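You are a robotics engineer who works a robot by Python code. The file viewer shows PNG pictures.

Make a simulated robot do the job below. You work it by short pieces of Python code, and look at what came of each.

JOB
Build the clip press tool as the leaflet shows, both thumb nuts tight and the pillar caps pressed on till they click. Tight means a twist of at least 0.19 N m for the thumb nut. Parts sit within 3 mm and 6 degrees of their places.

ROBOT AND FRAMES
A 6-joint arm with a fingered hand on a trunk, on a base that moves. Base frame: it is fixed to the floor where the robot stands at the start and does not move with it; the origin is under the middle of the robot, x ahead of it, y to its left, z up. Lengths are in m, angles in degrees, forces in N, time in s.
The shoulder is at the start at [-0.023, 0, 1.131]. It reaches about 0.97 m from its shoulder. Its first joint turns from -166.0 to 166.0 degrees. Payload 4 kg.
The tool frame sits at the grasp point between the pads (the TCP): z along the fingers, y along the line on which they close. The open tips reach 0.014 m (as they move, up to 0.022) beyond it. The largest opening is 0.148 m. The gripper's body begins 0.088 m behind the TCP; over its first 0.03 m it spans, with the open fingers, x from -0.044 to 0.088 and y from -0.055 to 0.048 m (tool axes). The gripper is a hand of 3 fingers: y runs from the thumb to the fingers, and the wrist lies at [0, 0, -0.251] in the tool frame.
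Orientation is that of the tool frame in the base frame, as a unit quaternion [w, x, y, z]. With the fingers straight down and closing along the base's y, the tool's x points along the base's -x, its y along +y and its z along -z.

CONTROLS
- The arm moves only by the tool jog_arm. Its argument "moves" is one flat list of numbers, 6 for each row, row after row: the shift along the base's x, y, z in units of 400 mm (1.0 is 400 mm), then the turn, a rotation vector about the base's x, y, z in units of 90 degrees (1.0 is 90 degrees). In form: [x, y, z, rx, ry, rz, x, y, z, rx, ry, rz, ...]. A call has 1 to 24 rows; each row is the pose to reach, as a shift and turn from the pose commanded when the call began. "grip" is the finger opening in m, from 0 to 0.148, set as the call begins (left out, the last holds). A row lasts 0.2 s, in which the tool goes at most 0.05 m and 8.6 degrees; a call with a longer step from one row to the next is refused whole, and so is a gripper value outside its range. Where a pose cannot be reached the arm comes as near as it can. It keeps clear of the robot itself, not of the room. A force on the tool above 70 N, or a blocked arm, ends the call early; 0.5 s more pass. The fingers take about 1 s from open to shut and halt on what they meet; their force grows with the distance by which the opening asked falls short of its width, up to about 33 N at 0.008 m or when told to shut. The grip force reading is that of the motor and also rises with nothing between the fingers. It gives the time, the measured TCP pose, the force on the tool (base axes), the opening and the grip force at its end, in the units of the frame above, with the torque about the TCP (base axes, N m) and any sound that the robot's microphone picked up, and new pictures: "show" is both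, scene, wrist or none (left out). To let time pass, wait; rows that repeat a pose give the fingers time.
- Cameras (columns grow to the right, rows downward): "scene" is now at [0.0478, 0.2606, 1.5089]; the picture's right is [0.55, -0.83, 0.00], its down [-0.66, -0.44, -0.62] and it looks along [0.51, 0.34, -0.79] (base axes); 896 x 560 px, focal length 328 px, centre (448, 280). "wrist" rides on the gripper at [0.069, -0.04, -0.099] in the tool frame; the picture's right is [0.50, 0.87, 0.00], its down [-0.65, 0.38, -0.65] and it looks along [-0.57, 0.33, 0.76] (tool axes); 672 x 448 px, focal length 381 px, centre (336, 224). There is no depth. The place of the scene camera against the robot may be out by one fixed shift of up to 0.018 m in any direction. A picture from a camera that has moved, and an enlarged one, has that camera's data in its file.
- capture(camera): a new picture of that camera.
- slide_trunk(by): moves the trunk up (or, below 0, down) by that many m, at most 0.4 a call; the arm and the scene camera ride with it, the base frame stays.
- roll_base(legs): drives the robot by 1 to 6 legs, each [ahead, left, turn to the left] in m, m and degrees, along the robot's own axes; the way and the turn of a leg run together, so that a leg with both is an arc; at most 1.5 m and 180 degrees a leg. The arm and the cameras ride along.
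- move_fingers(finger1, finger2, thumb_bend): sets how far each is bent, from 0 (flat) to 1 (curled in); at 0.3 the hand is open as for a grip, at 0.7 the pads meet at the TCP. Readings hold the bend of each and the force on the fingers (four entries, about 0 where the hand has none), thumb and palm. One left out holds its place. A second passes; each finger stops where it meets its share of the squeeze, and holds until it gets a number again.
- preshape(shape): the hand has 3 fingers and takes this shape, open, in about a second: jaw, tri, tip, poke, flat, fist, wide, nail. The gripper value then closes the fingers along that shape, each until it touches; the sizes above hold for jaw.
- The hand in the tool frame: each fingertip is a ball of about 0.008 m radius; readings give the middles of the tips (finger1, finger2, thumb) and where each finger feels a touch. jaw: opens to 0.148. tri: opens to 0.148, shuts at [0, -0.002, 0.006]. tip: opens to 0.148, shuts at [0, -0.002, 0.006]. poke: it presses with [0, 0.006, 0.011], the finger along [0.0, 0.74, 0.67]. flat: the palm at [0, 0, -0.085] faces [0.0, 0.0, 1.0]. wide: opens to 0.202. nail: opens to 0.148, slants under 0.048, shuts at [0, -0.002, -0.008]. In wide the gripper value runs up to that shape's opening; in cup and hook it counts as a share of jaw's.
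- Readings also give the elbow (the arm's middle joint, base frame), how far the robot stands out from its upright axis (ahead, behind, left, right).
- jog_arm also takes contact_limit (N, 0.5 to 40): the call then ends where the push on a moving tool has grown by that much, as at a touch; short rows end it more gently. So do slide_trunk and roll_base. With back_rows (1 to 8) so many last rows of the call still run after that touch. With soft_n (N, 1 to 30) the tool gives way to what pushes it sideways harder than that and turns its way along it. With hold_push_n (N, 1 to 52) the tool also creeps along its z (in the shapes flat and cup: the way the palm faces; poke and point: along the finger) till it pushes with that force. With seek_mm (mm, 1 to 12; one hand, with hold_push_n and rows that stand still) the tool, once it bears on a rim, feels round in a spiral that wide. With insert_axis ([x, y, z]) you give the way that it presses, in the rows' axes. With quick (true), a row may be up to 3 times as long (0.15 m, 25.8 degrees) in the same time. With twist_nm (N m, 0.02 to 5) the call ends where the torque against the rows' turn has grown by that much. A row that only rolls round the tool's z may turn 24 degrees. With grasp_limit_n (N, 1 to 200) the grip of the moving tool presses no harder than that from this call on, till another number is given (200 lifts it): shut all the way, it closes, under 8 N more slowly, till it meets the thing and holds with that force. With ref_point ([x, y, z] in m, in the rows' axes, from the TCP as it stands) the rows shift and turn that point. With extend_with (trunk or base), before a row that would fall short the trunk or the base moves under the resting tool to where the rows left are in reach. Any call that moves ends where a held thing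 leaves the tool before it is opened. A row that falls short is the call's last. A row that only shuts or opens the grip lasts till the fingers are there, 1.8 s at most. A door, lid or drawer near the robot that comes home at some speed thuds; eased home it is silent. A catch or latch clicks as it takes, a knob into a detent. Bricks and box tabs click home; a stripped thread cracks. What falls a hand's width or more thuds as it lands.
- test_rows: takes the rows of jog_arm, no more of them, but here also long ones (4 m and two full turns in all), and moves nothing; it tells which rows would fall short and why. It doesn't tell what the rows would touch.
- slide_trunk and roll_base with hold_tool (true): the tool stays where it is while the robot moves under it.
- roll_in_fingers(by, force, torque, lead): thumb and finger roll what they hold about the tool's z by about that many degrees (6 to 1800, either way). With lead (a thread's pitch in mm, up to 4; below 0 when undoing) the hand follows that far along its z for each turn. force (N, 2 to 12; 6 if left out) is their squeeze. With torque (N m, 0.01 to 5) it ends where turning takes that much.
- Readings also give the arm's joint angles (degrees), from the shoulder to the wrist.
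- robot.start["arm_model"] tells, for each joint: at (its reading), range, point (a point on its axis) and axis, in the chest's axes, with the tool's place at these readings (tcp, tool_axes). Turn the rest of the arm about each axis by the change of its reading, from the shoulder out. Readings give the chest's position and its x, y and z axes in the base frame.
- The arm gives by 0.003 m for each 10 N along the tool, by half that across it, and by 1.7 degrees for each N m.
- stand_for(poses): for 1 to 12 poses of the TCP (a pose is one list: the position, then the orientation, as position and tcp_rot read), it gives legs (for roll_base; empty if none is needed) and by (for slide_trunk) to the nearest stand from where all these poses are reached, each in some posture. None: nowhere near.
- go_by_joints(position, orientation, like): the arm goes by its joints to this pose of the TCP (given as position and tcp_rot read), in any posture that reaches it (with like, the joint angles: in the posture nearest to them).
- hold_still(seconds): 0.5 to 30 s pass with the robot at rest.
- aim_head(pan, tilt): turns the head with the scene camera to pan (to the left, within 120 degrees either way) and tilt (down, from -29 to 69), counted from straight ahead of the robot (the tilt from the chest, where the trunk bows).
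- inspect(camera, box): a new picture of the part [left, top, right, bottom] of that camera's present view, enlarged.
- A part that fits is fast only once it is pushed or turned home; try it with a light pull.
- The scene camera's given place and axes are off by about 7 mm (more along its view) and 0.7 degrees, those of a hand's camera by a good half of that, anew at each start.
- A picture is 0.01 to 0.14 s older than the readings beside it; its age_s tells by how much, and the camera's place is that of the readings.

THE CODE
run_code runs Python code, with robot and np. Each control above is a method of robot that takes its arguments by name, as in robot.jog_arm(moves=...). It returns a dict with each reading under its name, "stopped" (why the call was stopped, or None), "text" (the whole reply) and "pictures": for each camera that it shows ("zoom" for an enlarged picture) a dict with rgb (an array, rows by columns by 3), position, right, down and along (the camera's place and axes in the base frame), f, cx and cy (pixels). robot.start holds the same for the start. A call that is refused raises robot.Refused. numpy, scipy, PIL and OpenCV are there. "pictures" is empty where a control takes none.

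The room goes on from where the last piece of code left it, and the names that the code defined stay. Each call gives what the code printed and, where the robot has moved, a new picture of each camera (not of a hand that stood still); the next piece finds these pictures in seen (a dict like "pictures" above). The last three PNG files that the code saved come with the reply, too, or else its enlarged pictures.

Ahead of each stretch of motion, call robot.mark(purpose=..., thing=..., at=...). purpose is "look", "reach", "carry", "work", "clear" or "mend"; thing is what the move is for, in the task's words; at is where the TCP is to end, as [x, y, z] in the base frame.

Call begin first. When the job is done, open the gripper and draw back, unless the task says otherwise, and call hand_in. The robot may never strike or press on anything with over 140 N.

Request:
begin()

```text
The code runs in /workdir/runs/start0.
t: 0.0
position: [0.4013, -0.082, 1.1951]
tcp_rot: [0.0, 0.0, 1.0, 0.0]
contact_force: [-0.1, -0.5, 0.0]
ft_torque: [-0.03, -0.05, -0.02]
gripper_width: 0.148
grasp_force: 0.1
shape: jaw
bend: [0.3, 0.3, 0.3]
finger forces: [0.0, 0.0, 0.0, 0.1, 0.0, 0.0]
fingertips: [[0.0704, 0.041, 0.0066], [-0.0709, 0.0412, 0.0061], [0.0001, -0.082, 0.0052]]
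joint angles: [12.1, 0.7, 0.0, 97.2, 1.6, 75.0, -102.5]
elbow: [0.065, -0.0082, 1.4973]
trunk travel left (down, up): [-0.28, 0.036]
robot x, y, heading: [0.0009, 0.002, -0.2]
stands out: [0.484, 0.274, 0.391, 0.26]
chest position: [-0.0522, -0.0007, 1.1345]
chest axes: [[0.992, 0.0, -0.1261], [0.0, 1.0, 0.0], [0.1261, 0.0, 0.992]]
head pan, tilt: [33.7, 52.0]
at 0 s; pictures: scene, wrist
```

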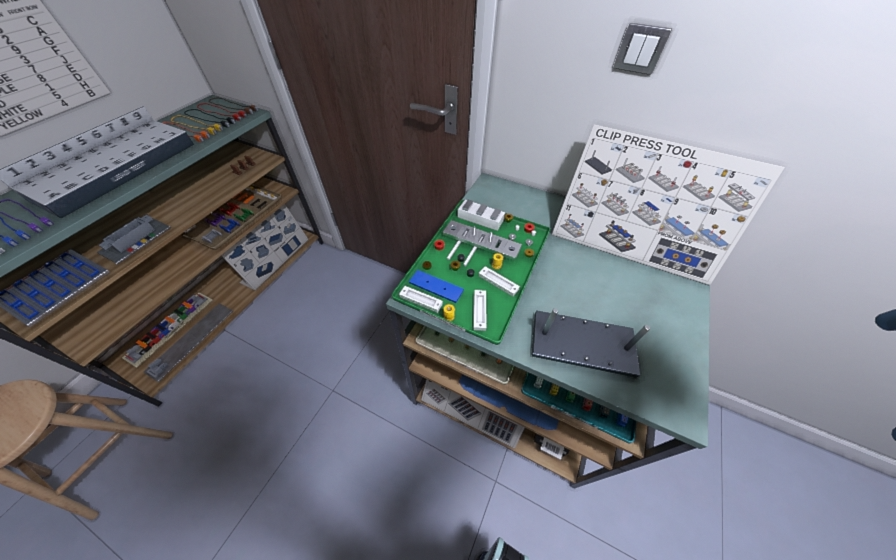

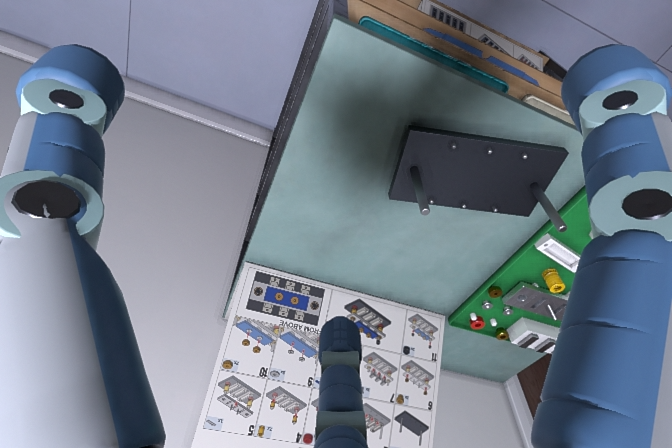

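```python
import numpy as np, cv2
from PIL import Image
print(robot.start.keys())
for k,v in robot.start.items():
    if k not in('pictures','text'): print(k,v)
for c,p in robot.start['pictures'].items():
    print(c,{k:v for k,v in p.items() if k!='rgb'})
r=robot.inspect(camera='scene',box=[545,115,795,290])
Image.fromarray(r['pictures']['zoom']['rgb']).save('a.png')
r=robot.inspect(camera='scene',box=[385,190,565,350])
Image.fromarray(r['pictures']['zoom']['rgb']).save('b.png')
r=robot.inspect(camera='scene',box=[510,290,670,390])
Image.fromarray(r['pictures']['zoom']['rgb']).save('c.png')
print({k:v for k,v in r['pictures']['zoom'].items() if k!='rgb'}, r['pictures']['zoom']['rgb'].shape)
```

```text
dict_keys(['stopped', 'text', 't', 'position', 'tcp_rot', 'contact_force', 'ft_torque', 'gripper_width', 'grasp_force', 'shape', 'bend', 'finger forces', 'fingertips', 'joint angles', 'elbow', 'trunk travel left (down, up)', 'robot x, y, heading', 'stands out', 'chest position', 'chest axes', 'head pan, tilt', 'pictures', 'arm_model'])
stopped None
t 0.0
position [0.4013, -0.082, 1.1951]
tcp_rot [0.0, 0.0, 1.0, 0.0]
contact_force [-0.1, -0.5, 0.0]
ft_torque [-0.03, -0.05, -0.02]
gripper_width 0.148
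grasp_force 0.1
shape jaw
bend [0.3, 0.3, 0.3]
finger forces [0.0, 0.0, 0.0, 0.1, 0.0, 0.0]
fingertips [[0.0704, 0.041, 0.0066], [-0.0709, 0.0412, 0.0061], [0.0001, -0.082, 0.0052]]
joint angles [12.1, 0.7, 0.0, 97.2, 1.6, 75.0, -102.5]
elbow [0.065, -0.0082, 1.4973]
trunk travel left (down, up) [-0.28, 0.036]
robot x, y, heading [0.0009, 0.002, -0.2]
stands out [0.484, 0.274, 0.391, 0.26]
chest position [-0.0522, -0.0007, 1.1345]
chest axes [[0.992, 0.0, -0.1261], [0.0, 1.0, 0.0], [0.1261, 0.0, 0.992]]
head pan, tilt [33.7, 52.0]
arm_model {'at': [12.14, 0.68, 0.0, 97.21, 1.58, 75.0, -102.46], 'range': [[-164.0, 164.0], [-84.0, 118.0], [0.0, 0.0], [2.0, 147.0], [-164.0, 164.0], [-115.0, 115.0], [-172.0, 172.0]], 'point': [[0.03, 0.0, -0.1675], [0.03, 0.0, 0.0], [0.0313, -0.0003, 0.1123], [0.0715, -0.0089, 0.3739], [0.1837, -0.0331, 0.3964], [0.4113, -0.082, 0.3641], [0.4202, -0.082, 0.2947]], 'axis': [[0.0, 0.0, -1.0], [0.2103, 0.9776, 0.0], [0.0, 0.0, 0.0], [0.2103, 0.9776, 0.0], [0.9684, -0.2083, -0.1373], [0.2139, 0.9765, 0.0273], [0.1267, -0.0001, -0.9919]], 'slides': [False, False, False, False, False, False, False], 'tcp': [0.443, -0.082, 0.1155], 'tool_axes': [[-0.9919, 0.0, -0.1267], [0.0, 1.0, -0.0001], [0.1267, -0.0001, -0.9919]]}
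scene {'position': array([0.0478, 0.2606, 1.5089]), 'right': array([ 0.5548, -0.832 ,  0.    ]), 'down': array([-0.6552, -0.437 , -0.6162]), 'along': array([ 0.5127,  0.3419, -0.7876]), 'f': 327.7, 'cx': 448.0, 'cy': 280.0, 'age_s': 0.053}
wrist {'position': array([ 0.3331, -0.1215,  1.2922]), 'right': array([-0.4993,  0.8664, -0.0021]), 'down': array([0.6542, 0.3787, 0.6547]), 'along': array([ 0.568 ,  0.3255, -0.7558]), 'f': 380.8, 'cx': 336.0, 'cy': 224.0, 'age_s': 0.053}
{'position': array([0.0478, 0.2606, 1.5089]), 'right': array([ 0.5548, -0.832 ,  0.    ]), 'down': array([-0.6552, -0.437 , -0.6162]), 'along': array([ 0.5127,  0.3419, -0.7876]), 'f': 1835.3, 'cx': -347.2, 'cy': -56.0, 'age_s': 0.053} (560, 896, 3)
at 0 s; pictures: a.png, b.png, c.png
```

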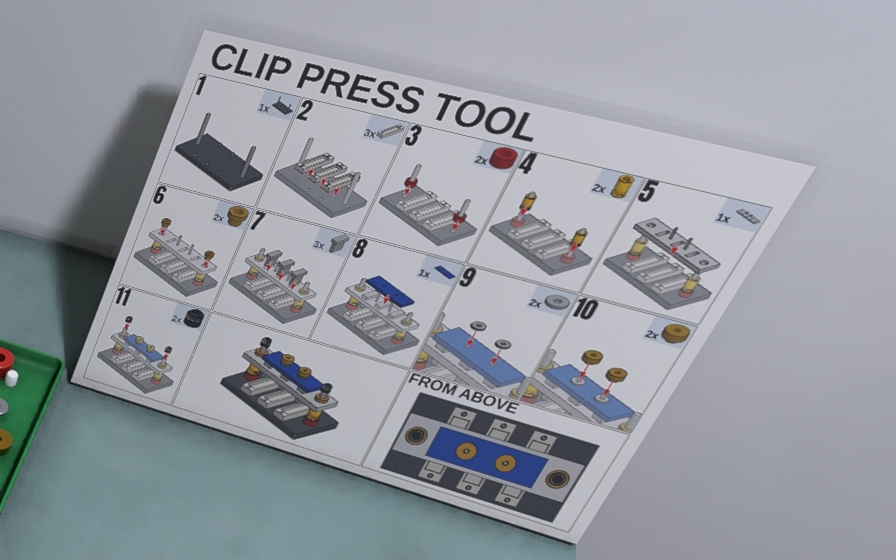

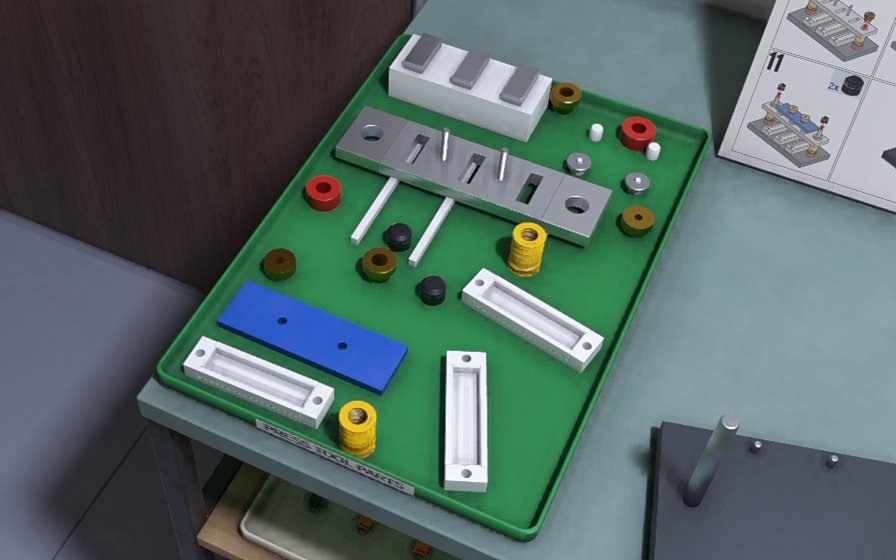

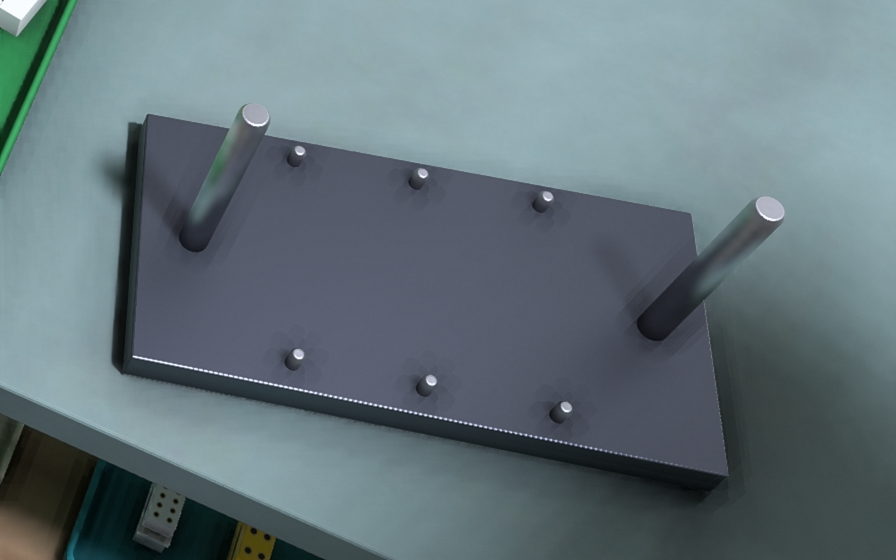

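```python
def zoom(box,name=None,cam='scene'):
    r=robot.inspect(camera=cam,box=list(map(float,box)))
    p=r['pictures']['zoom']
    if name: Image.fromarray(p['rgb']).save(name)
    return p
zoom([580,130,680,192],'a.png')
zoom([665,145,775,214],'b.png')
zoom([565,165,665,228],'c.png')
```

```text
at 0 s; pictures: a.png, b.png, c.png
```

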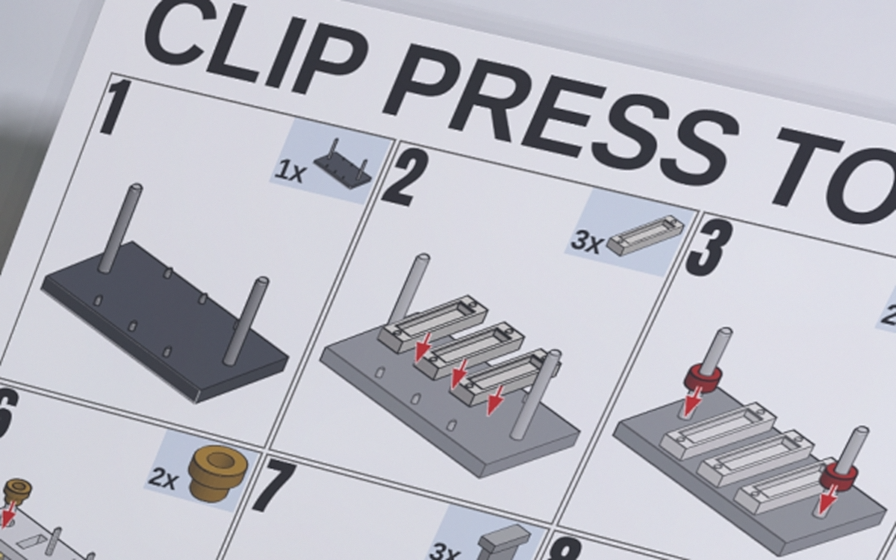

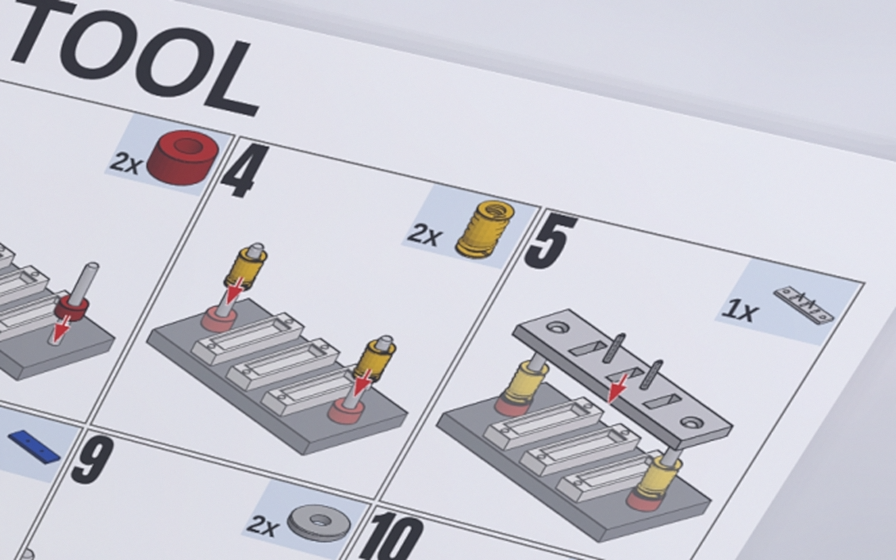

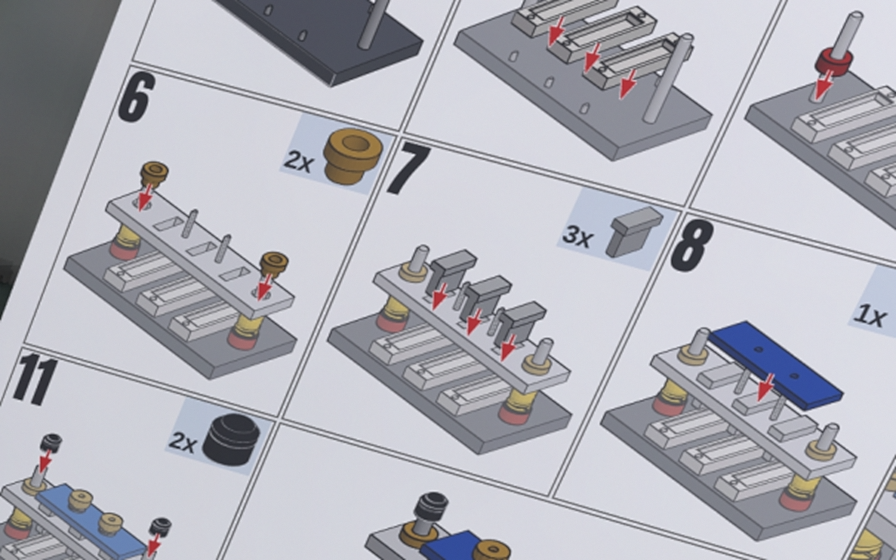

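```python
zoom([650,192,750,255],'a.png')
zoom([550,198,660,266],'b.png')
zoom([640,226,730,284],'c.png')
```

```text
at 0 s; pictures: a.png, b.png, c.png
```

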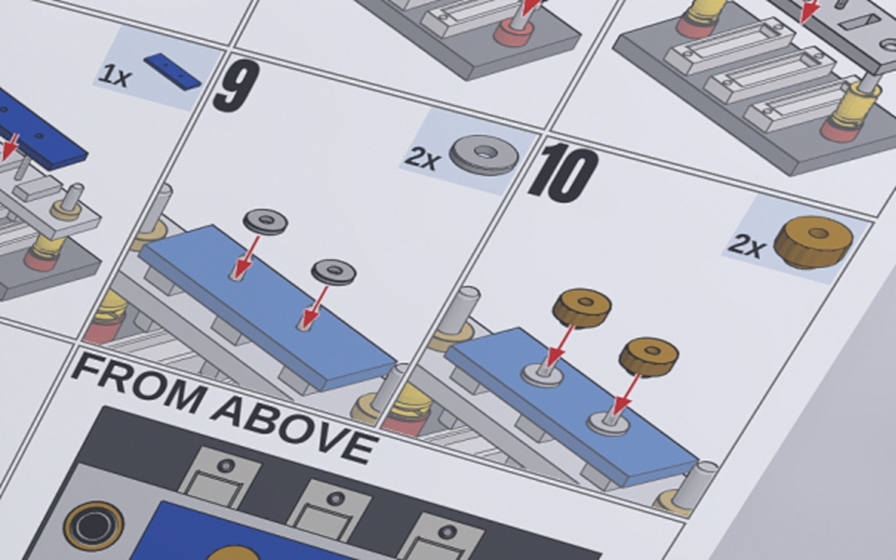

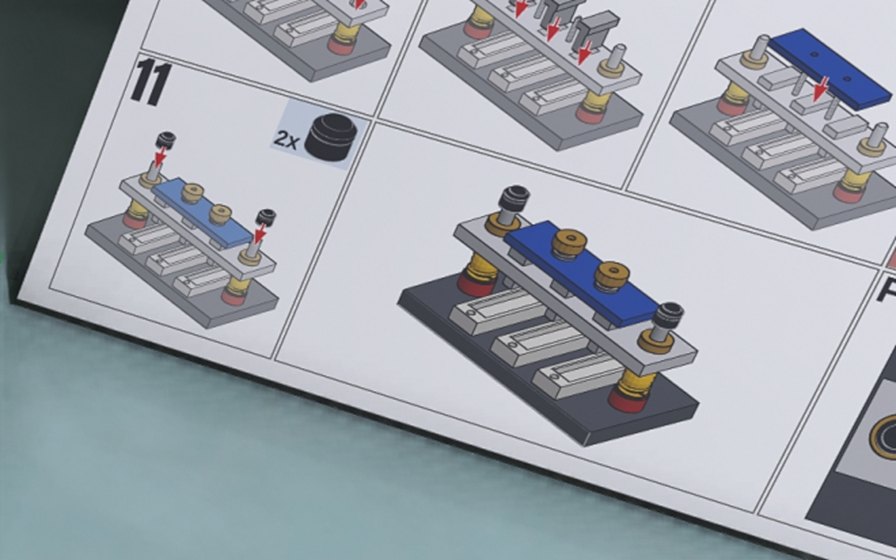

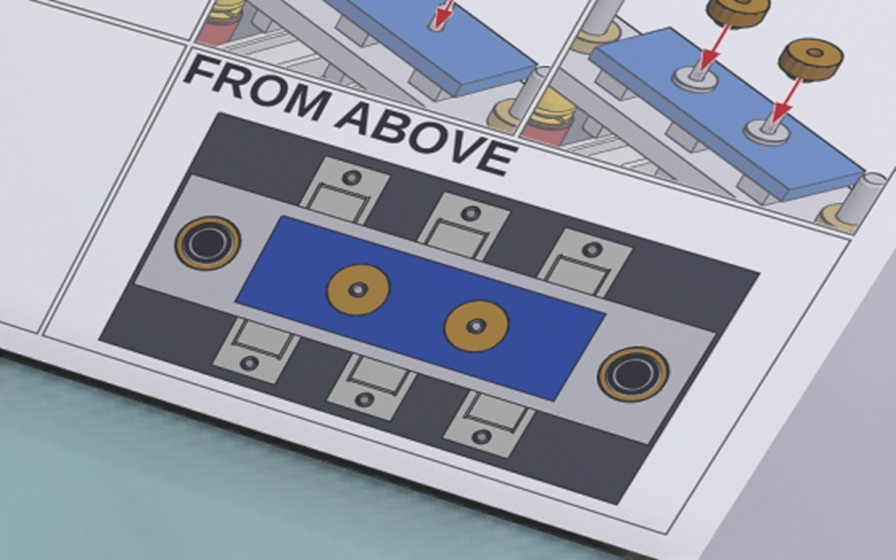

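```python
zoom([450,195,546,255],'a.png')
zoom([410,220,506,280],'b.png')
zoom([395,268,505,338],'c.png')
```

```text
at 0 s; pictures: a.png, b.png, c.png
```

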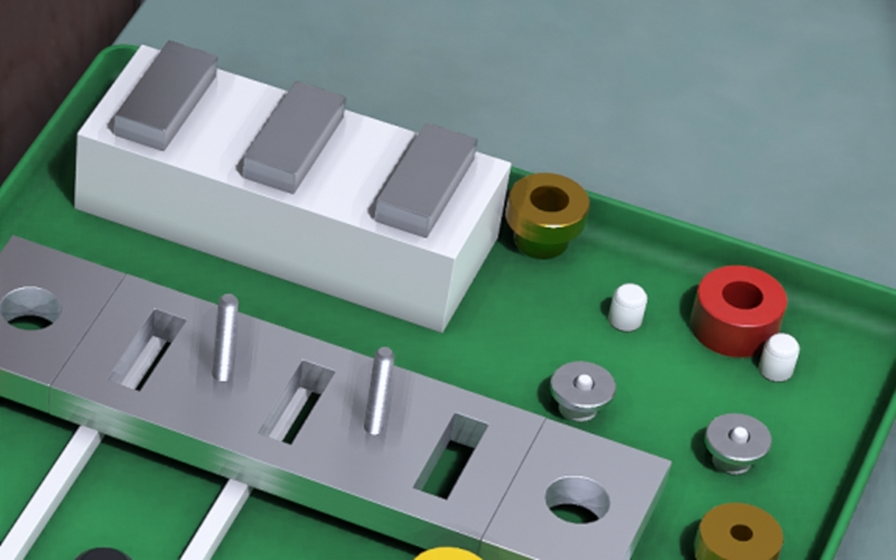

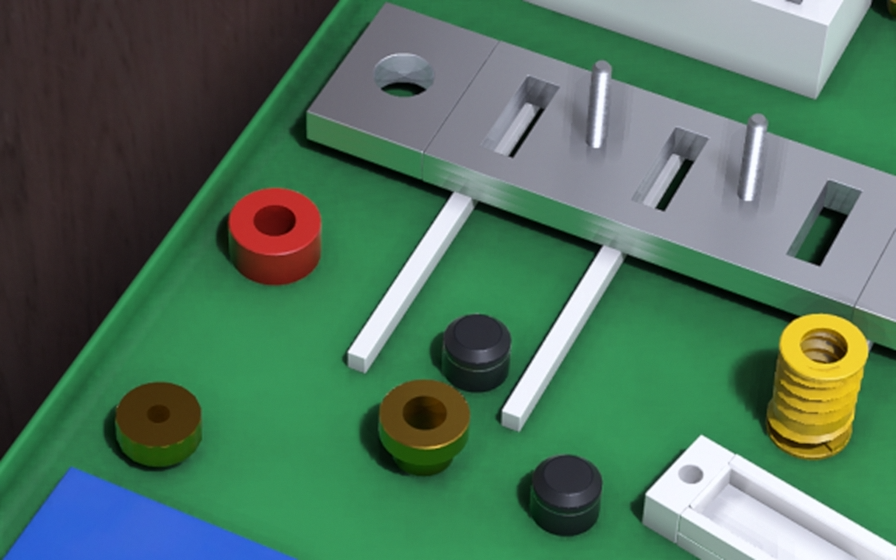

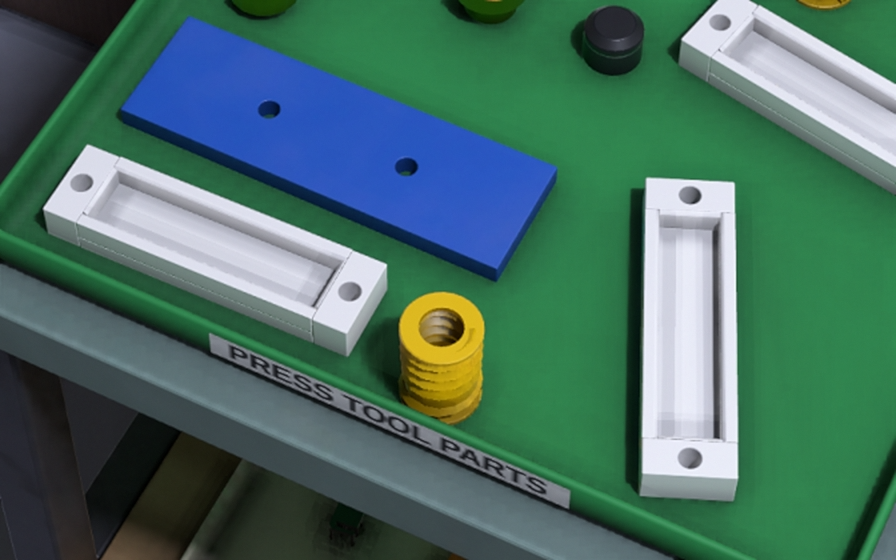

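```python
def ray(p,u,v):
    d=p['along']+p['right']*(u-p['cx'])/p['f']+p['down']*(v-p['cy'])/p['f']
    return np.array(p['position'],float),d/np.linalg.norm(d)
def onz(p,u,v,z):
    o,d=ray(p,u,v); return o+d*(z-o[2])/d[2]
def proj(p,X):
    X=np.asarray(X,float)-p['position']
    zz=X@p['along']
    return np.stack([p['cx']+p['f']*(X@p['right'])/zz,p['cy']+p['f']*(X@p['down'])/zz],-1)
def tri(obs):
    A=np.zeros((3,3));b=np.zeros(3);R=[]
    for p,u,v in obs:
        o,d=ray(p,u,v);M=np.eye(3)-np.outer(d,d);A+=M;b+=M@o;R.append((o,M))
    X=np.linalg.solve(A,b)
    return X,[round(float(np.linalg.norm(M@(X-o))),4) for o,M in R]
np.set_printoptions(precision=4,suppress=True,linewidth=160)
S_base=zoom([510,290,670,390])
W0=zoom([380,110,590,250],'a.png',cam='wrist')
W1=zoom([440,220,620,340],'b.png',cam='wrist')
print({k:v for k,v in W0.items() if k!='rgb'})
print({k:v for k,v in W1.items() if k!='rgb'})
```

```text
{'position': array([ 0.3331, -0.1215,  1.2922]), 'right': array([-0.4993,  0.8664, -0.0021]), 'down': array([0.6542, 0.3787, 0.6547]), 'along': array([ 0.568 ,  0.3255, -0.7558]), 'f': 1218.4, 'cx': -140.8, 'cy': 364.8, 'age_s': 0.053}
{'position': array([ 0.3331, -0.1215,  1.2922]), 'right': array([-0.4993,  0.8664, -0.0021]), 'down': array([0.6542, 0.3787, 0.6547]), 'along': array([ 0.568 ,  0.3255, -0.7558]), 'f': 1421.5, 'cx': -388.3, 'cy': 14.9, 'age_s': 0.053}
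at 0 s; pictures: a.png, b.png
```

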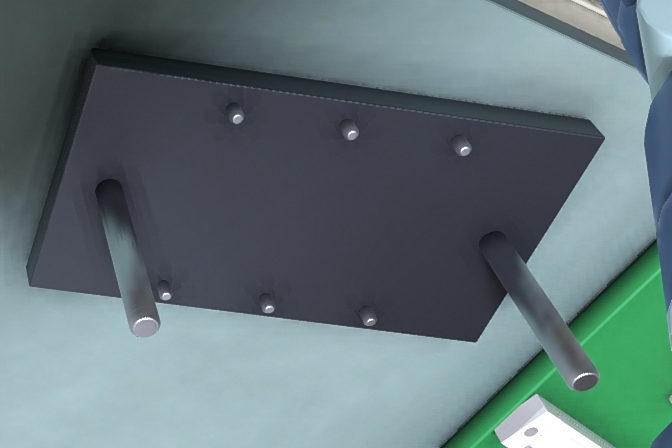

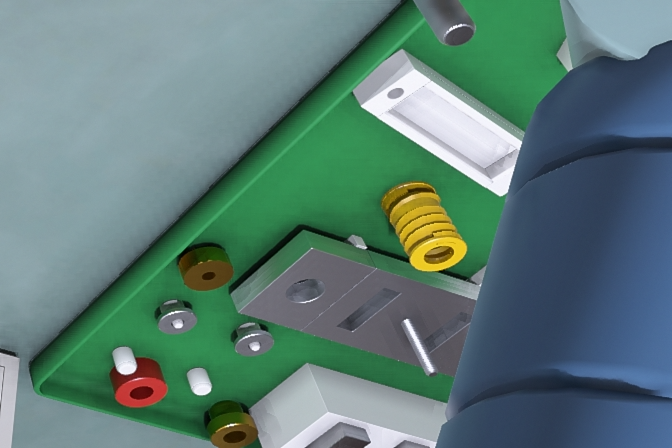

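```python
pairs={'pilL':((255,115),(585,381)),'pilR':((769,209),(146,327)),
'pinFL':((299,152),(370,321)),'pinFM':((422,174),(269,309)),'pinFR':((546,197),(166,296)),
'pinNL':((298,354),(465,151)),'pinNM':((430,380),(352,135)),'pinNR':((565,407),(237,118)),
'cFL':((147,114),(476,342)),'cFR':((691,213),(29,286)),'cNL':((132,357),(604,138)),'cNR':((728,475),(97,65))}
P={}
for k,(a,b) in pairs.items():
    X,e=tri([(S_base,*a),(W0,*b)]);P[k]=X;print(k,X,e)
print(np.linalg.norm(P['pilL']-P['pilR']),np.linalg.norm(P['pinFL']-P['pinNL']),np.linalg.norm(P['pinFL']-P['pinFR']))
Sa=zoom([450,195,546,255])
for k,a,b in [('washerA',(584,381),(254,346)),('washerB',(740,434),(178,324)),('red',(742,294),(145,393)),('nut',(741,532),(208,276)),('stud',(385,352),(432,371)),('hole',(577,497),(304,291))]:
    print(k,*tri([(Sa,*a),(W1,*b)]))
print(robot.start['text'])
```

```text
pilL [0.4678 0.2783 0.9422] [0.0041, 0.0041]
pilR [0.5305 0.1136 0.9432] [0.0038, 0.0038]
pinFL [0.5248 0.2589 0.8565] [0.0044, 0.0044]
pinFM [0.5423 0.2132 0.8572] [0.0043, 0.0043]
pinFR [0.5599 0.1677 0.8571] [0.0042, 0.0042]
pinNL [0.4389 0.2254 0.8574] [0.0039, 0.0039]
pinNM [0.4566 0.1798 0.8573] [0.0038, 0.0038]
pinNR [0.474  0.1339 0.8575] [0.0038, 0.0038]
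cFL [0.5128 0.3196 0.8481] [0.0047, 0.0047]
cFR [0.5911 0.1151 0.8492] [0.0045, 0.0045]
cNL [0.4077 0.2779 0.848 ] [0.0038, 0.0038]
cNR [0.4859 0.0741 0.85  ] [0.0037, 0.0037]
0.17628329886291327 0.09225101321409995 0.09776255953352979
washerA [0.7074 0.4812 0.8454] [0.0066, 0.0066]
washerB [0.7125 0.4317 0.8462] [0.0064, 0.0064]
red [0.7637 0.4561 0.8502] [0.0071, 0.0071]
nut [0.6746 0.4139 0.8481] [0.0061, 0.0061]
stud [0.6475 0.5218 0.8833] [0.0069, 0.0069]
hole [0.6563 0.4587 0.8524] [0.0063, 0.0063]
t: 0.0
position: [0.4013, -0.082, 1.1951]
tcp_rot: [0.0, 0.0, 1.0, 0.0]
contact_force: [-0.1, -0.5, 0.0]
ft_torque: [-0.03, -0.05, -0.02]
gripper_width: 0.148
grasp_force: 0.1
shape: jaw
bend: [0.3, 0.3, 0.3]
finger forces: [0.0, 0.0, 0.0, 0.1, 0.0, 0.0]
fingertips: [[0.0704, 0.041, 0.0066], [-0.0709, 0.0412, 0.0061], [0.0001, -0.082, 0.0052]]
joint angles: [12.1, 0.7, 0.0, 97.2, 1.6, 75.0, -102.5]
elbow: [0.065, -0.0082, 1.4973]
trunk travel left (down, up): [-0.28, 0.036]
robot x, y, heading: [0.0009, 0.002, -0.2]
stands out: [0.484, 0.274, 0.391, 0.26]
chest position: [-0.0522, -0.0007, 1.1345]
chest axes: [[0.992, 0.0, -0.1261], [0.0, 1.0, 0.0], [0.1261, 0.0, 0.992]]
head pan, tilt: [33.7, 52.0]
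at 0 s; pictures: 017_zoom.png
```

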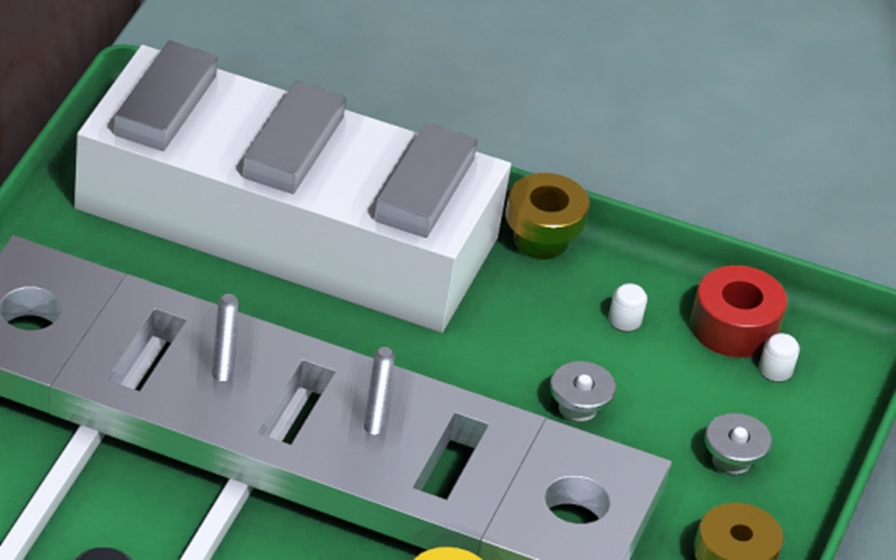

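```python
S0=robot.start['pictures']['scene']
for k,(u,v) in dict(benchNL=(388,304),benchNR=(707,444),benchFL=(482,174),benchFR=(711,290)).items(): print(k,onz(S0,u,v,0.835))
St=zoom([385,190,565,350])
tr=dict(trayNL=(160,365),trayNR=(535,535),trayFR=(708,130),trayFL=(410,35),die1=(258,378),die2=(466,415),die3=(533,312),red1=(323,185),red2=(639,125),spr1=(357,414),spr2=(529,234),plate=(473,168),bush1=(379,258),bush2=(566,90),p1=(422,48),p2=(470,66),p3=(520,82),blue=(312,333),w1=(579,162),w2=(637,181),nut1=(279,259),nut2=(637,215),cap1=(399,230),cap2=(433,284))
for k,(u,v) in tr.items(): print(k,onz(St,u,v,0.85))
from scipy.spatial.transform import Rotation as Rot
def Rdown(yaw):
    # yaw: heading of tool y axis minus 90 deg (yaw 0 = start)
    return Rot.from_euler('z',yaw,degrees=True)*Rot.from_quat([0,1,0,0])
def q_wxyz(R):
    q=R.as_quat();return [float(q[3]),float(q[0]),float(q[1]),float(q[2])]
def R_wxyz(q): return Rot.from_quat([q[1],q[2],q[3],q[0]])
poses=[]
for k in ['die1','red2','p1','bush2','nut1','p3']:
    X=onz(St,*tr[k],0.85); poses.append([float(X[0]),float(X[1]),0.85]+q_wxyz(Rdown(0)))
    if k in('p1','red2'): poses.append([float(X[0]),float(X[1]),0.98]+q_wxyz(Rdown(0)))
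poses.append([0.53,0.11,0.86]+q_wxyz(Rdown(0)));poses.append([0.53,0.11,1.02]+q_wxyz(Rdown(0)))
print(robot.stand_for(poses=poses)['text'])
zoom([400,440,600,560],'a.png');
```

```text
benchNL [0.3417 0.6347 0.835 ]
benchNR [ 0.4311 -0.068   0.835 ]
benchFL [0.9438 0.7153 0.835 ]
benchFR [ 0.8316 -0.0228  0.835 ]
trayNL [0.3638 0.6353 0.85  ]
trayNR [0.3932 0.3526 0.85  ]
trayFR [0.804  0.4092 0.85  ]
trayFL [0.7716 0.6821 0.85  ]
die1 [0.3931 0.5712 0.85  ]
die2 [0.4472 0.4346 0.85  ]
die3 [0.5518 0.439  0.85  ]
red1 [0.5731 0.6402 0.85  ]
red2 [0.7776 0.4598 0.85  ]
spr1 [0.4066 0.497  0.85  ]
spr2 [0.6179 0.478  0.85  ]
plate [0.6563 0.55   0.85  ]
bush1 [0.5331 0.561  0.85  ]
bush2 [0.783  0.5309 0.85  ]
p1 [0.7621 0.6635 0.85  ]
p2 [0.7646 0.6156 0.85  ]
p3 [0.7702 0.5688 0.85  ]
blue [0.4464 0.5624 0.85  ]
w1 [0.7102 0.4816 0.85  ]
w2 [0.7166 0.4331 0.85  ]
nut1 [0.4902 0.6235 0.85  ]
nut2 [0.6825 0.4172 0.85  ]
cap1 [0.5658 0.5637 0.85  ]
cap2 [0.534  0.5136 0.85  ]
legs: None
by: None
at 0 s; pictures: scene, wrist, a.png
```

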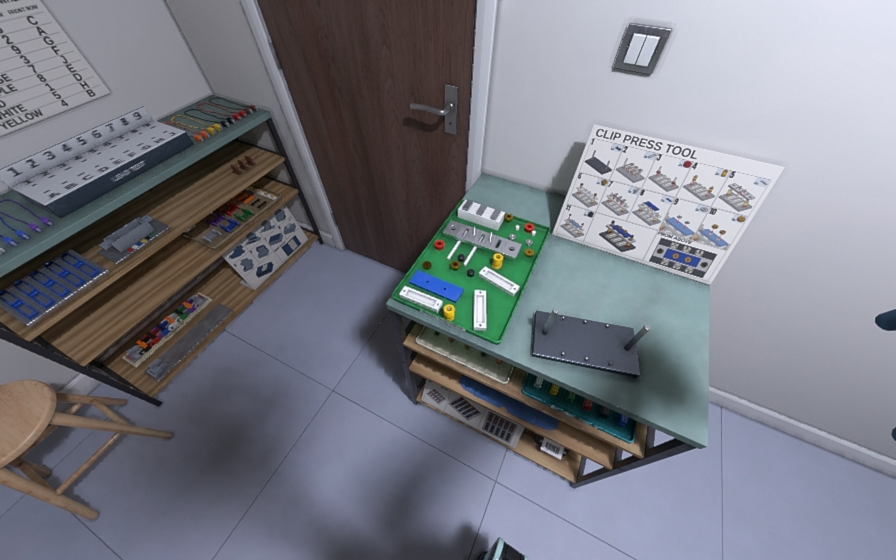

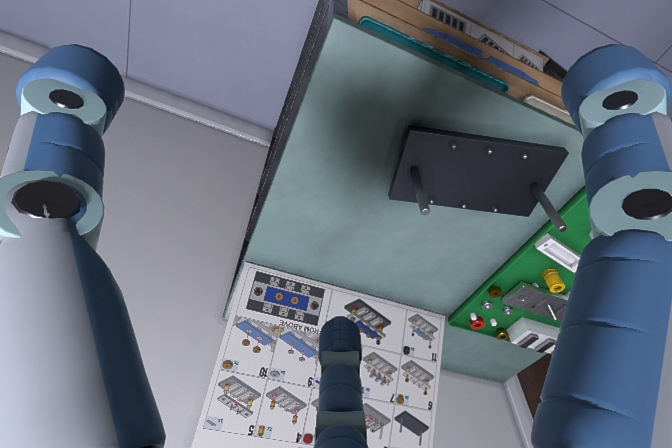

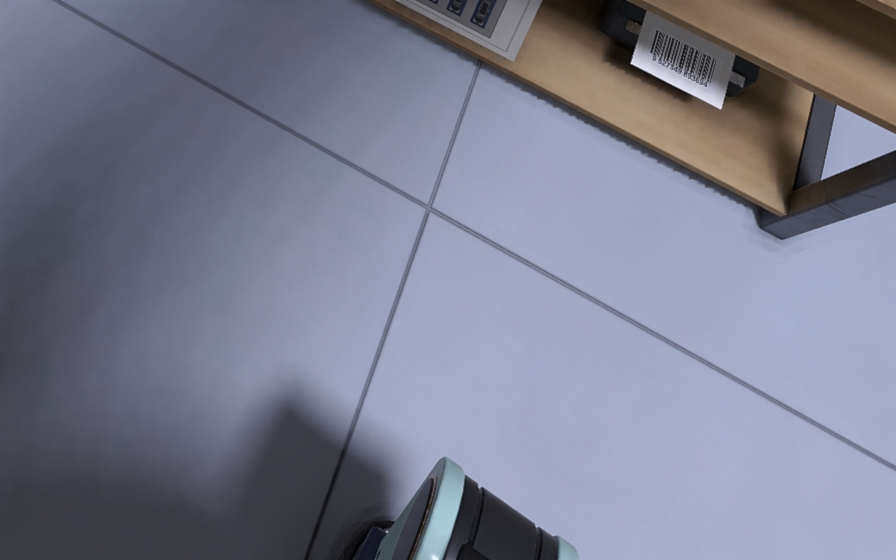

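```python
def pz(x,y,z,yaw=0): return [float(x),float(y),float(z)]+q_wxyz(Rdown(yaw))
p1=onz(St,*tr['p1'],0.88);print(p1)
sets={'p1':[pz(*p1)],'red2':[pz(0.7776,0.46,0.85)],'bush2':[pz(0.783,0.53,0.85)],'die1':[pz(0.393,0.571,0.85)],
'base':[pz(0.53,0.11,0.86),pz(0.53,0.11,1.0)],
'p1+base':[pz(*p1),pz(0.53,0.11,0.86),pz(0.53,0.11,1.0)],
'far+base':[pz(*p1),pz(0.783,0.53,0.85),pz(0.53,0.11,0.86),pz(0.53,0.11,1.0)],
'near+base':[pz(0.393,0.571,0.85),pz(0.573,0.64,0.85),pz(0.656,0.55,0.85),pz(0.53,0.11,0.86),pz(0.53,0.11,1.0)]}
for k,s in sets.items(): print(k,robot.stand_for(poses=s)['text'].replace('\n',' | '))
for X in [(0.53,0.11,0.86),(0.55,0.44,0.86),(0.62,0.48,0.86),(0.4,0.57,0.86)]:
    d=(np.array(X)-np.array(robot.start['position']))/0.4
    print(X,robot.test_rows(moves=[*map(float,d),0,0,0])['text'])
```

```text
[0.7296 0.6452 0.88  ]
p1 legs: [[0.3, 0.975, 0.0]] | by: 0.0
red2 legs: [[0.6, 0.975, 0.0]] | by: 0.0
bush2 legs: [[0.45, 0.975, 0.0]] | by: 0.0
die1 legs: [[0.075, 0.15, 0.0]] | by: 0.0
base legs: [] | by: 0.0
p1+base legs: [[0.075, 0.45, 0.0], [0.0, 0.0, -90.0]] | by: 0.0
far+base legs: None | by: None
near+base legs: [[0.075, 0.375, 0.0]] | by: 0.0
(0.53, 0.11, 0.86) every row is in reach
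fingertips at the last pose, as now bent (base frame): [[0.459, 0.151, 0.853], [0.601, 0.151, 0.853], [0.53, 0.028, 0.853]]
(0.55, 0.44, 0.86) every row is in reach
fingertips at the last pose, as now bent (base frame): [[0.479, 0.481, 0.853], [0.621, 0.481, 0.853], [0.55, 0.358, 0.853]]
(0.62, 0.48, 0.86) would fall short: row 1 (row 1: the arm is stretched; short by 0.108 m and 0.0 degrees; no clear posture reaches the last pose from here; it does with the base 0.2 m ahead and 0.0 to the left; with extend_with the robot looks for a place from which the rows are in reach)
fingertips at the last pose, as now bent (base frame): [[0.549, 0.521, 0.853], [0.691, 0.521, 0.853], [0.62, 0.398, 0.853]]
(0.4, 0.57, 0.86) every row is in reach
fingertips at the last pose, as now bent (base frame): [[0.329, 0.611, 0.853], [0.471, 0.611, 0.853], [0.4, 0.488, 0.853]]
at 0 s; pictures: scene, wrist
```

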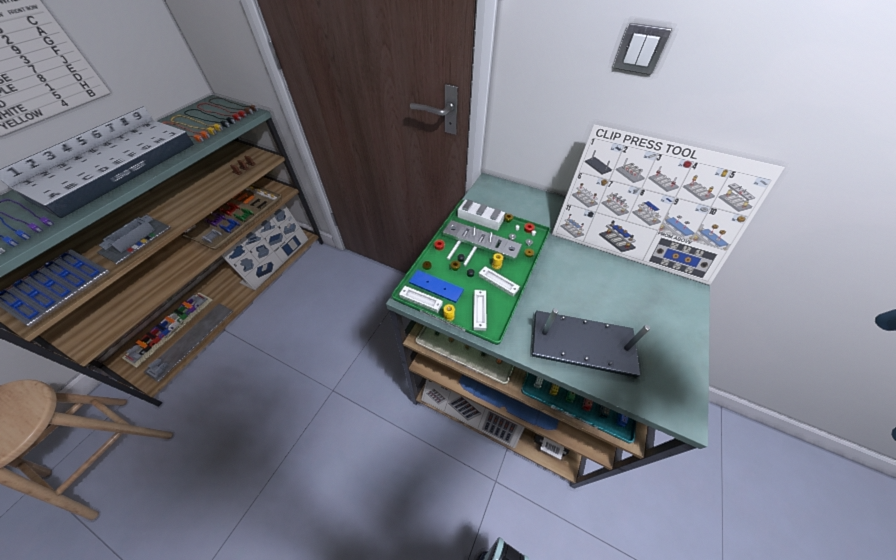

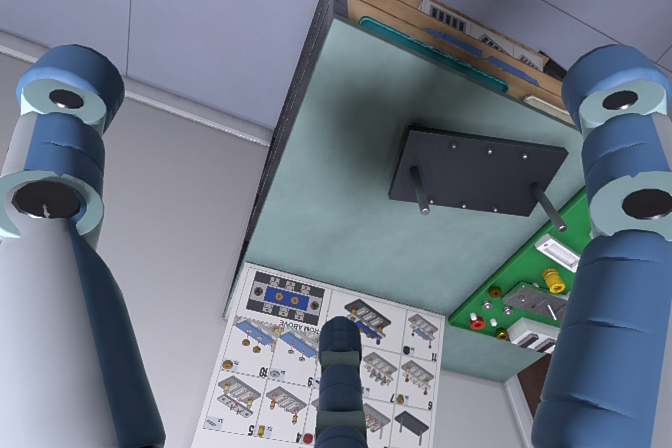

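```python
for z in (0.85,0.97):
  for x in (0.68,0.70,0.71,0.72,0.74,0.77,0.8,0.85):
    d=(np.array([x,0,z])-np.array(robot.start['position']))/0.4
    print(z,x,robot.test_rows(moves=[*map(float,d),0,0,0])['text'].split('\n')[0][:230])
print(onz(S0,573,487,0),onz(S0,415,404,0))
print(onz(S0,160,405,0),onz(S0,98,518,0),onz(S0,172,436,0))
print('wall',onz(S0,712,405,0),onz(S0,890,478,0),onz(S0,345,250,0))
```

```text
0.85 0.68 every row is in reach
0.85 0.7 every row is in reach
0.85 0.71 would fall short: row 1 (row 1: the arm is stretched; short by 0.014 m and 0.0 degrees; no clear posture reaches the last pose from here; it does with the base 0.1 m ahead and 0.0 to the left; it does with the tool turned by [0.0,
0.85 0.72 would fall short: row 1 (row 1: the arm is stretched; short by 0.028 m and 0.0 degrees; no clear posture reaches the last pose from here; it does with the base 0.1 m ahead and 0.0 to the left; it does with the tool turned by [21.0
0.85 0.74 would fall short: row 1 (row 1: the arm is stretched; short by 0.056 m and 0.0 degrees; no clear posture reaches the last pose from here; it does with the base 0.1 m ahead and 0.0 to the left; it does with the tool turned by [0.0,
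0.85 0.77 would fall short: row 1 (row 1: the arm is stretched; short by 0.096 m and 0.0 degrees; no clear posture reaches the last pose from here; it does with the base 0.2 m ahead and 0.0 to the left; it does with the tool turned by [0.0,
0.85 0.8 would fall short: row 1 (row 1: the arm is stretched; short by 0.135 m and 0.0 degrees; no clear posture reaches the last pose from here; it does with the base 0.2 m ahead and 0.0 to the left; with extend_with the robot looks for 
0.85 0.85 would fall short: row 1 (row 1: the arm is stretched; short by 0.196 m and 0.0 degrees; no clear posture reaches the last pose from here; it does with the base 0.2 m ahead and 0.0 to the left; with extend_with the robot looks for 
0.97 0.68 every row is in reach
0.97 0.7 would fall short: row 1 (row 1: the arm is stretched; short by 0.005 m and 0.0 degrees; no clear posture reaches the last pose from here; it does with the base 0.1 m ahead and 0.0 to the left; it does with the tool turned by [0.0,
0.97 0.71 would fall short: row 1 (row 1: the arm is stretched; short by 0.019 m and 0.0 degrees; no clear posture reaches the last pose from here; it does with the base 0.1 m ahead and 0.0 to the left; it does with the tool turned by [0.0,
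0.97 0.72 would fall short: row 1 (row 1: the arm is stretched; short by 0.033 m and 0.0 degrees; no clear posture reaches the last pose from here; it does with the base 0.1 m ahead and 0.0 to the left; it does with the tool turned by [21.0
0.97 0.74 would fall short: row 1 (row 1: the arm is stretched; short by 0.059 m and 0.0 degrees; no clear posture reaches the last pose from here; it does with the base 0.1 m ahead and 0.0 to the left; it does with the tool turned by [0.0,
0.97 0.77 would fall short: row 1 (row 1: the arm is stretched; short by 0.097 m and 0.0 degrees; no clear posture reaches the last pose from here; it does with the base 0.2 m ahead and 0.0 to the left; it does with the tool turned by [0.0,
0.97 0.8 would fall short: row 1 (row 1: the arm is stretched; short by 0.134 m and 0.0 degrees; no clear posture reaches the last pose from here; it does with the base 0.2 m ahead and 0.0 to the left; with extend_with the robot looks for 
0.97 0.85 would fall short: row 1 (row 1: the arm is stretched; short by 0.193 m and 0.0 degrees; no clear posture reaches the last pose from here; it does with the base 0.3 m ahead and 0.0 to the left; with extend_with the robot looks for 
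[ 0.4459 -0.0619  0.    ] [0.3566 0.6454 0.    ]
[-0.2839  1.598   0.    ] [-0.6311  1.3761  0.    ] [-0.3242  1.4256  0.    ]
wall [ 1.095  -0.4699 -0.    ] [ 1.1732 -1.0979  0.    ] [0.8697 1.5884 0.    ]
at 0 s; pictures: scene, wrist
```

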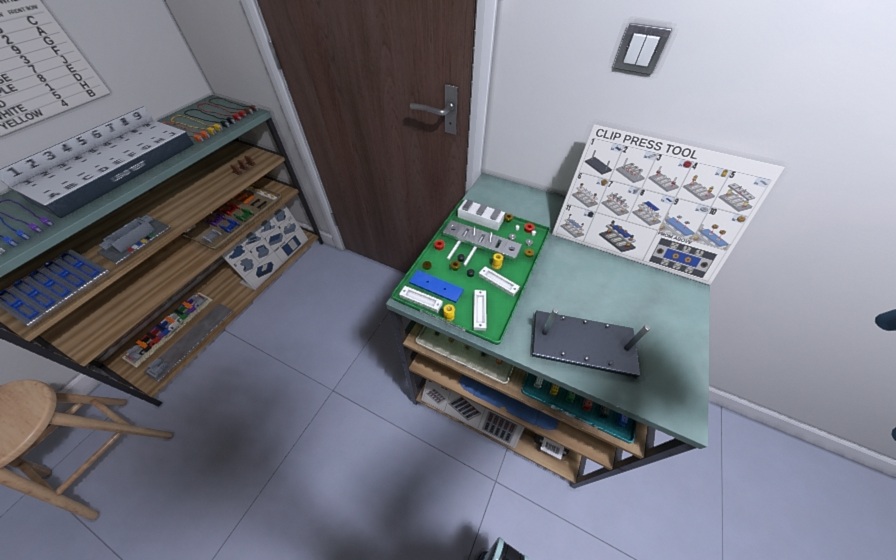

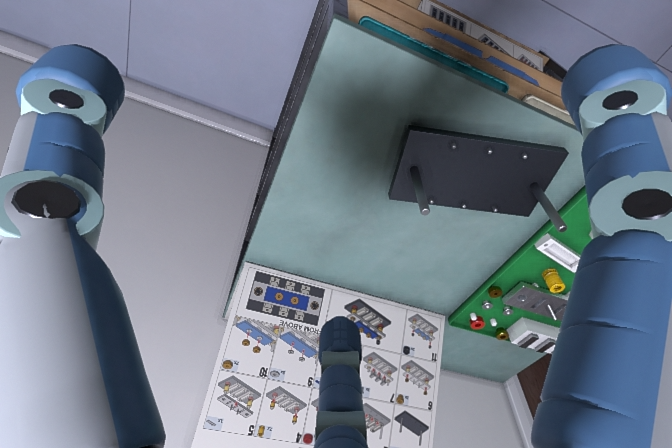

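```python
robot.mark(purpose='look',thing='room between the base and the bench',at=robot.start['position'])
r=robot.aim_head(pan=-15,tilt=69)
print(r['text'])
S1=r['pictures']['scene']
print({k:v for k,v in S1.items() if k!='rgb'})
```

```text
t: 1.6
position: [0.4013, -0.082, 1.1951]
tcp_rot: [0.0, 0.0, 1.0, 0.0]
contact_force: [0.1, -0.3, -0.1]
ft_torque: [0.03, 0.0, -0.04]
gripper_width: 0.148
grasp_force: 0.0
shape: jaw
bend: [0.3, 0.3, 0.3]
finger forces: [0.0, 0.0, 0.0, 0.1, 0.0, 0.0]
fingertips: [[0.0704, 0.041, 0.0066], [-0.0709, 0.0412, 0.0061], [0.0001, -0.082, 0.0052]]
joint angles: [12.1, 0.7, 0.0, 97.2, 1.6, 75.0, -102.5]
elbow: [0.065, -0.0082, 1.4973]
trunk travel left (down, up): [-0.28, 0.036]
robot x, y, heading: [0.0009, 0.002, -0.2]
stands out: [0.484, 0.274, 0.344, 0.26]
chest position: [-0.0522, -0.0007, 1.1345]
chest axes: [[0.992, 0.0, -0.1261], [0.0, 1.0, 0.0], [0.1261, 0.0, 0.992]]
head pan, tilt: [-15.1, 68.8]
{'position': array([0.035 , 0.193 , 1.4857]), 'right': array([-0.26  , -0.9656,  0.    ]), 'down': array([-0.9003,  0.2424, -0.3616]), 'along': array([ 0.3491, -0.094 , -0.9323]), 'f': 327.7, 'cx': 448.0, 'cy': 280.0, 'age_s': 0.027}
at 2 s; pictures: scene, wrist
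```

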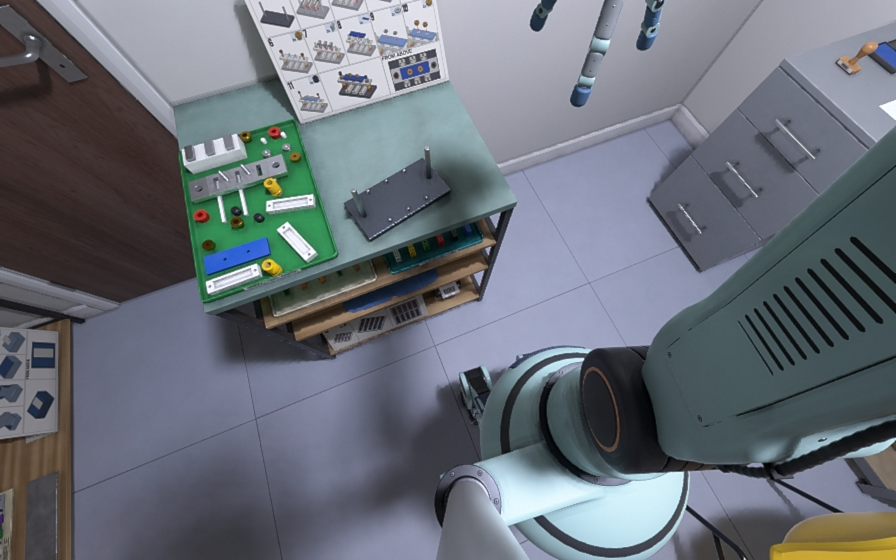

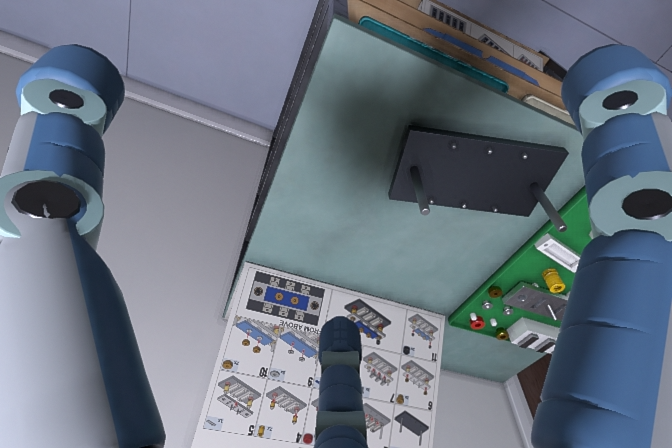

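```python
Z=zoom([420,320,620,445],'a.png')
S1f=zoom([510,0,690,112],'b.png')
S1b=zoom([320,135,490,241],'c.png')
S1t=zoom([150,115,350,310])
print({k:v for k,v in Z.items() if k!='rgb'})
```

```text
{'position': array([0.035 , 0.193 , 1.4857]), 'right': array([-0.26  , -0.9656,  0.    ]), 'down': array([-0.9003,  0.2424, -0.3616]), 'along': array([ 0.3491, -0.094 , -0.9323]), 'f': 1468.3, 'cx': 125.4, 'cy': -179.2, 'age_s': 0.027}
at 2 s; pictures: a.png, b.png, c.png
```

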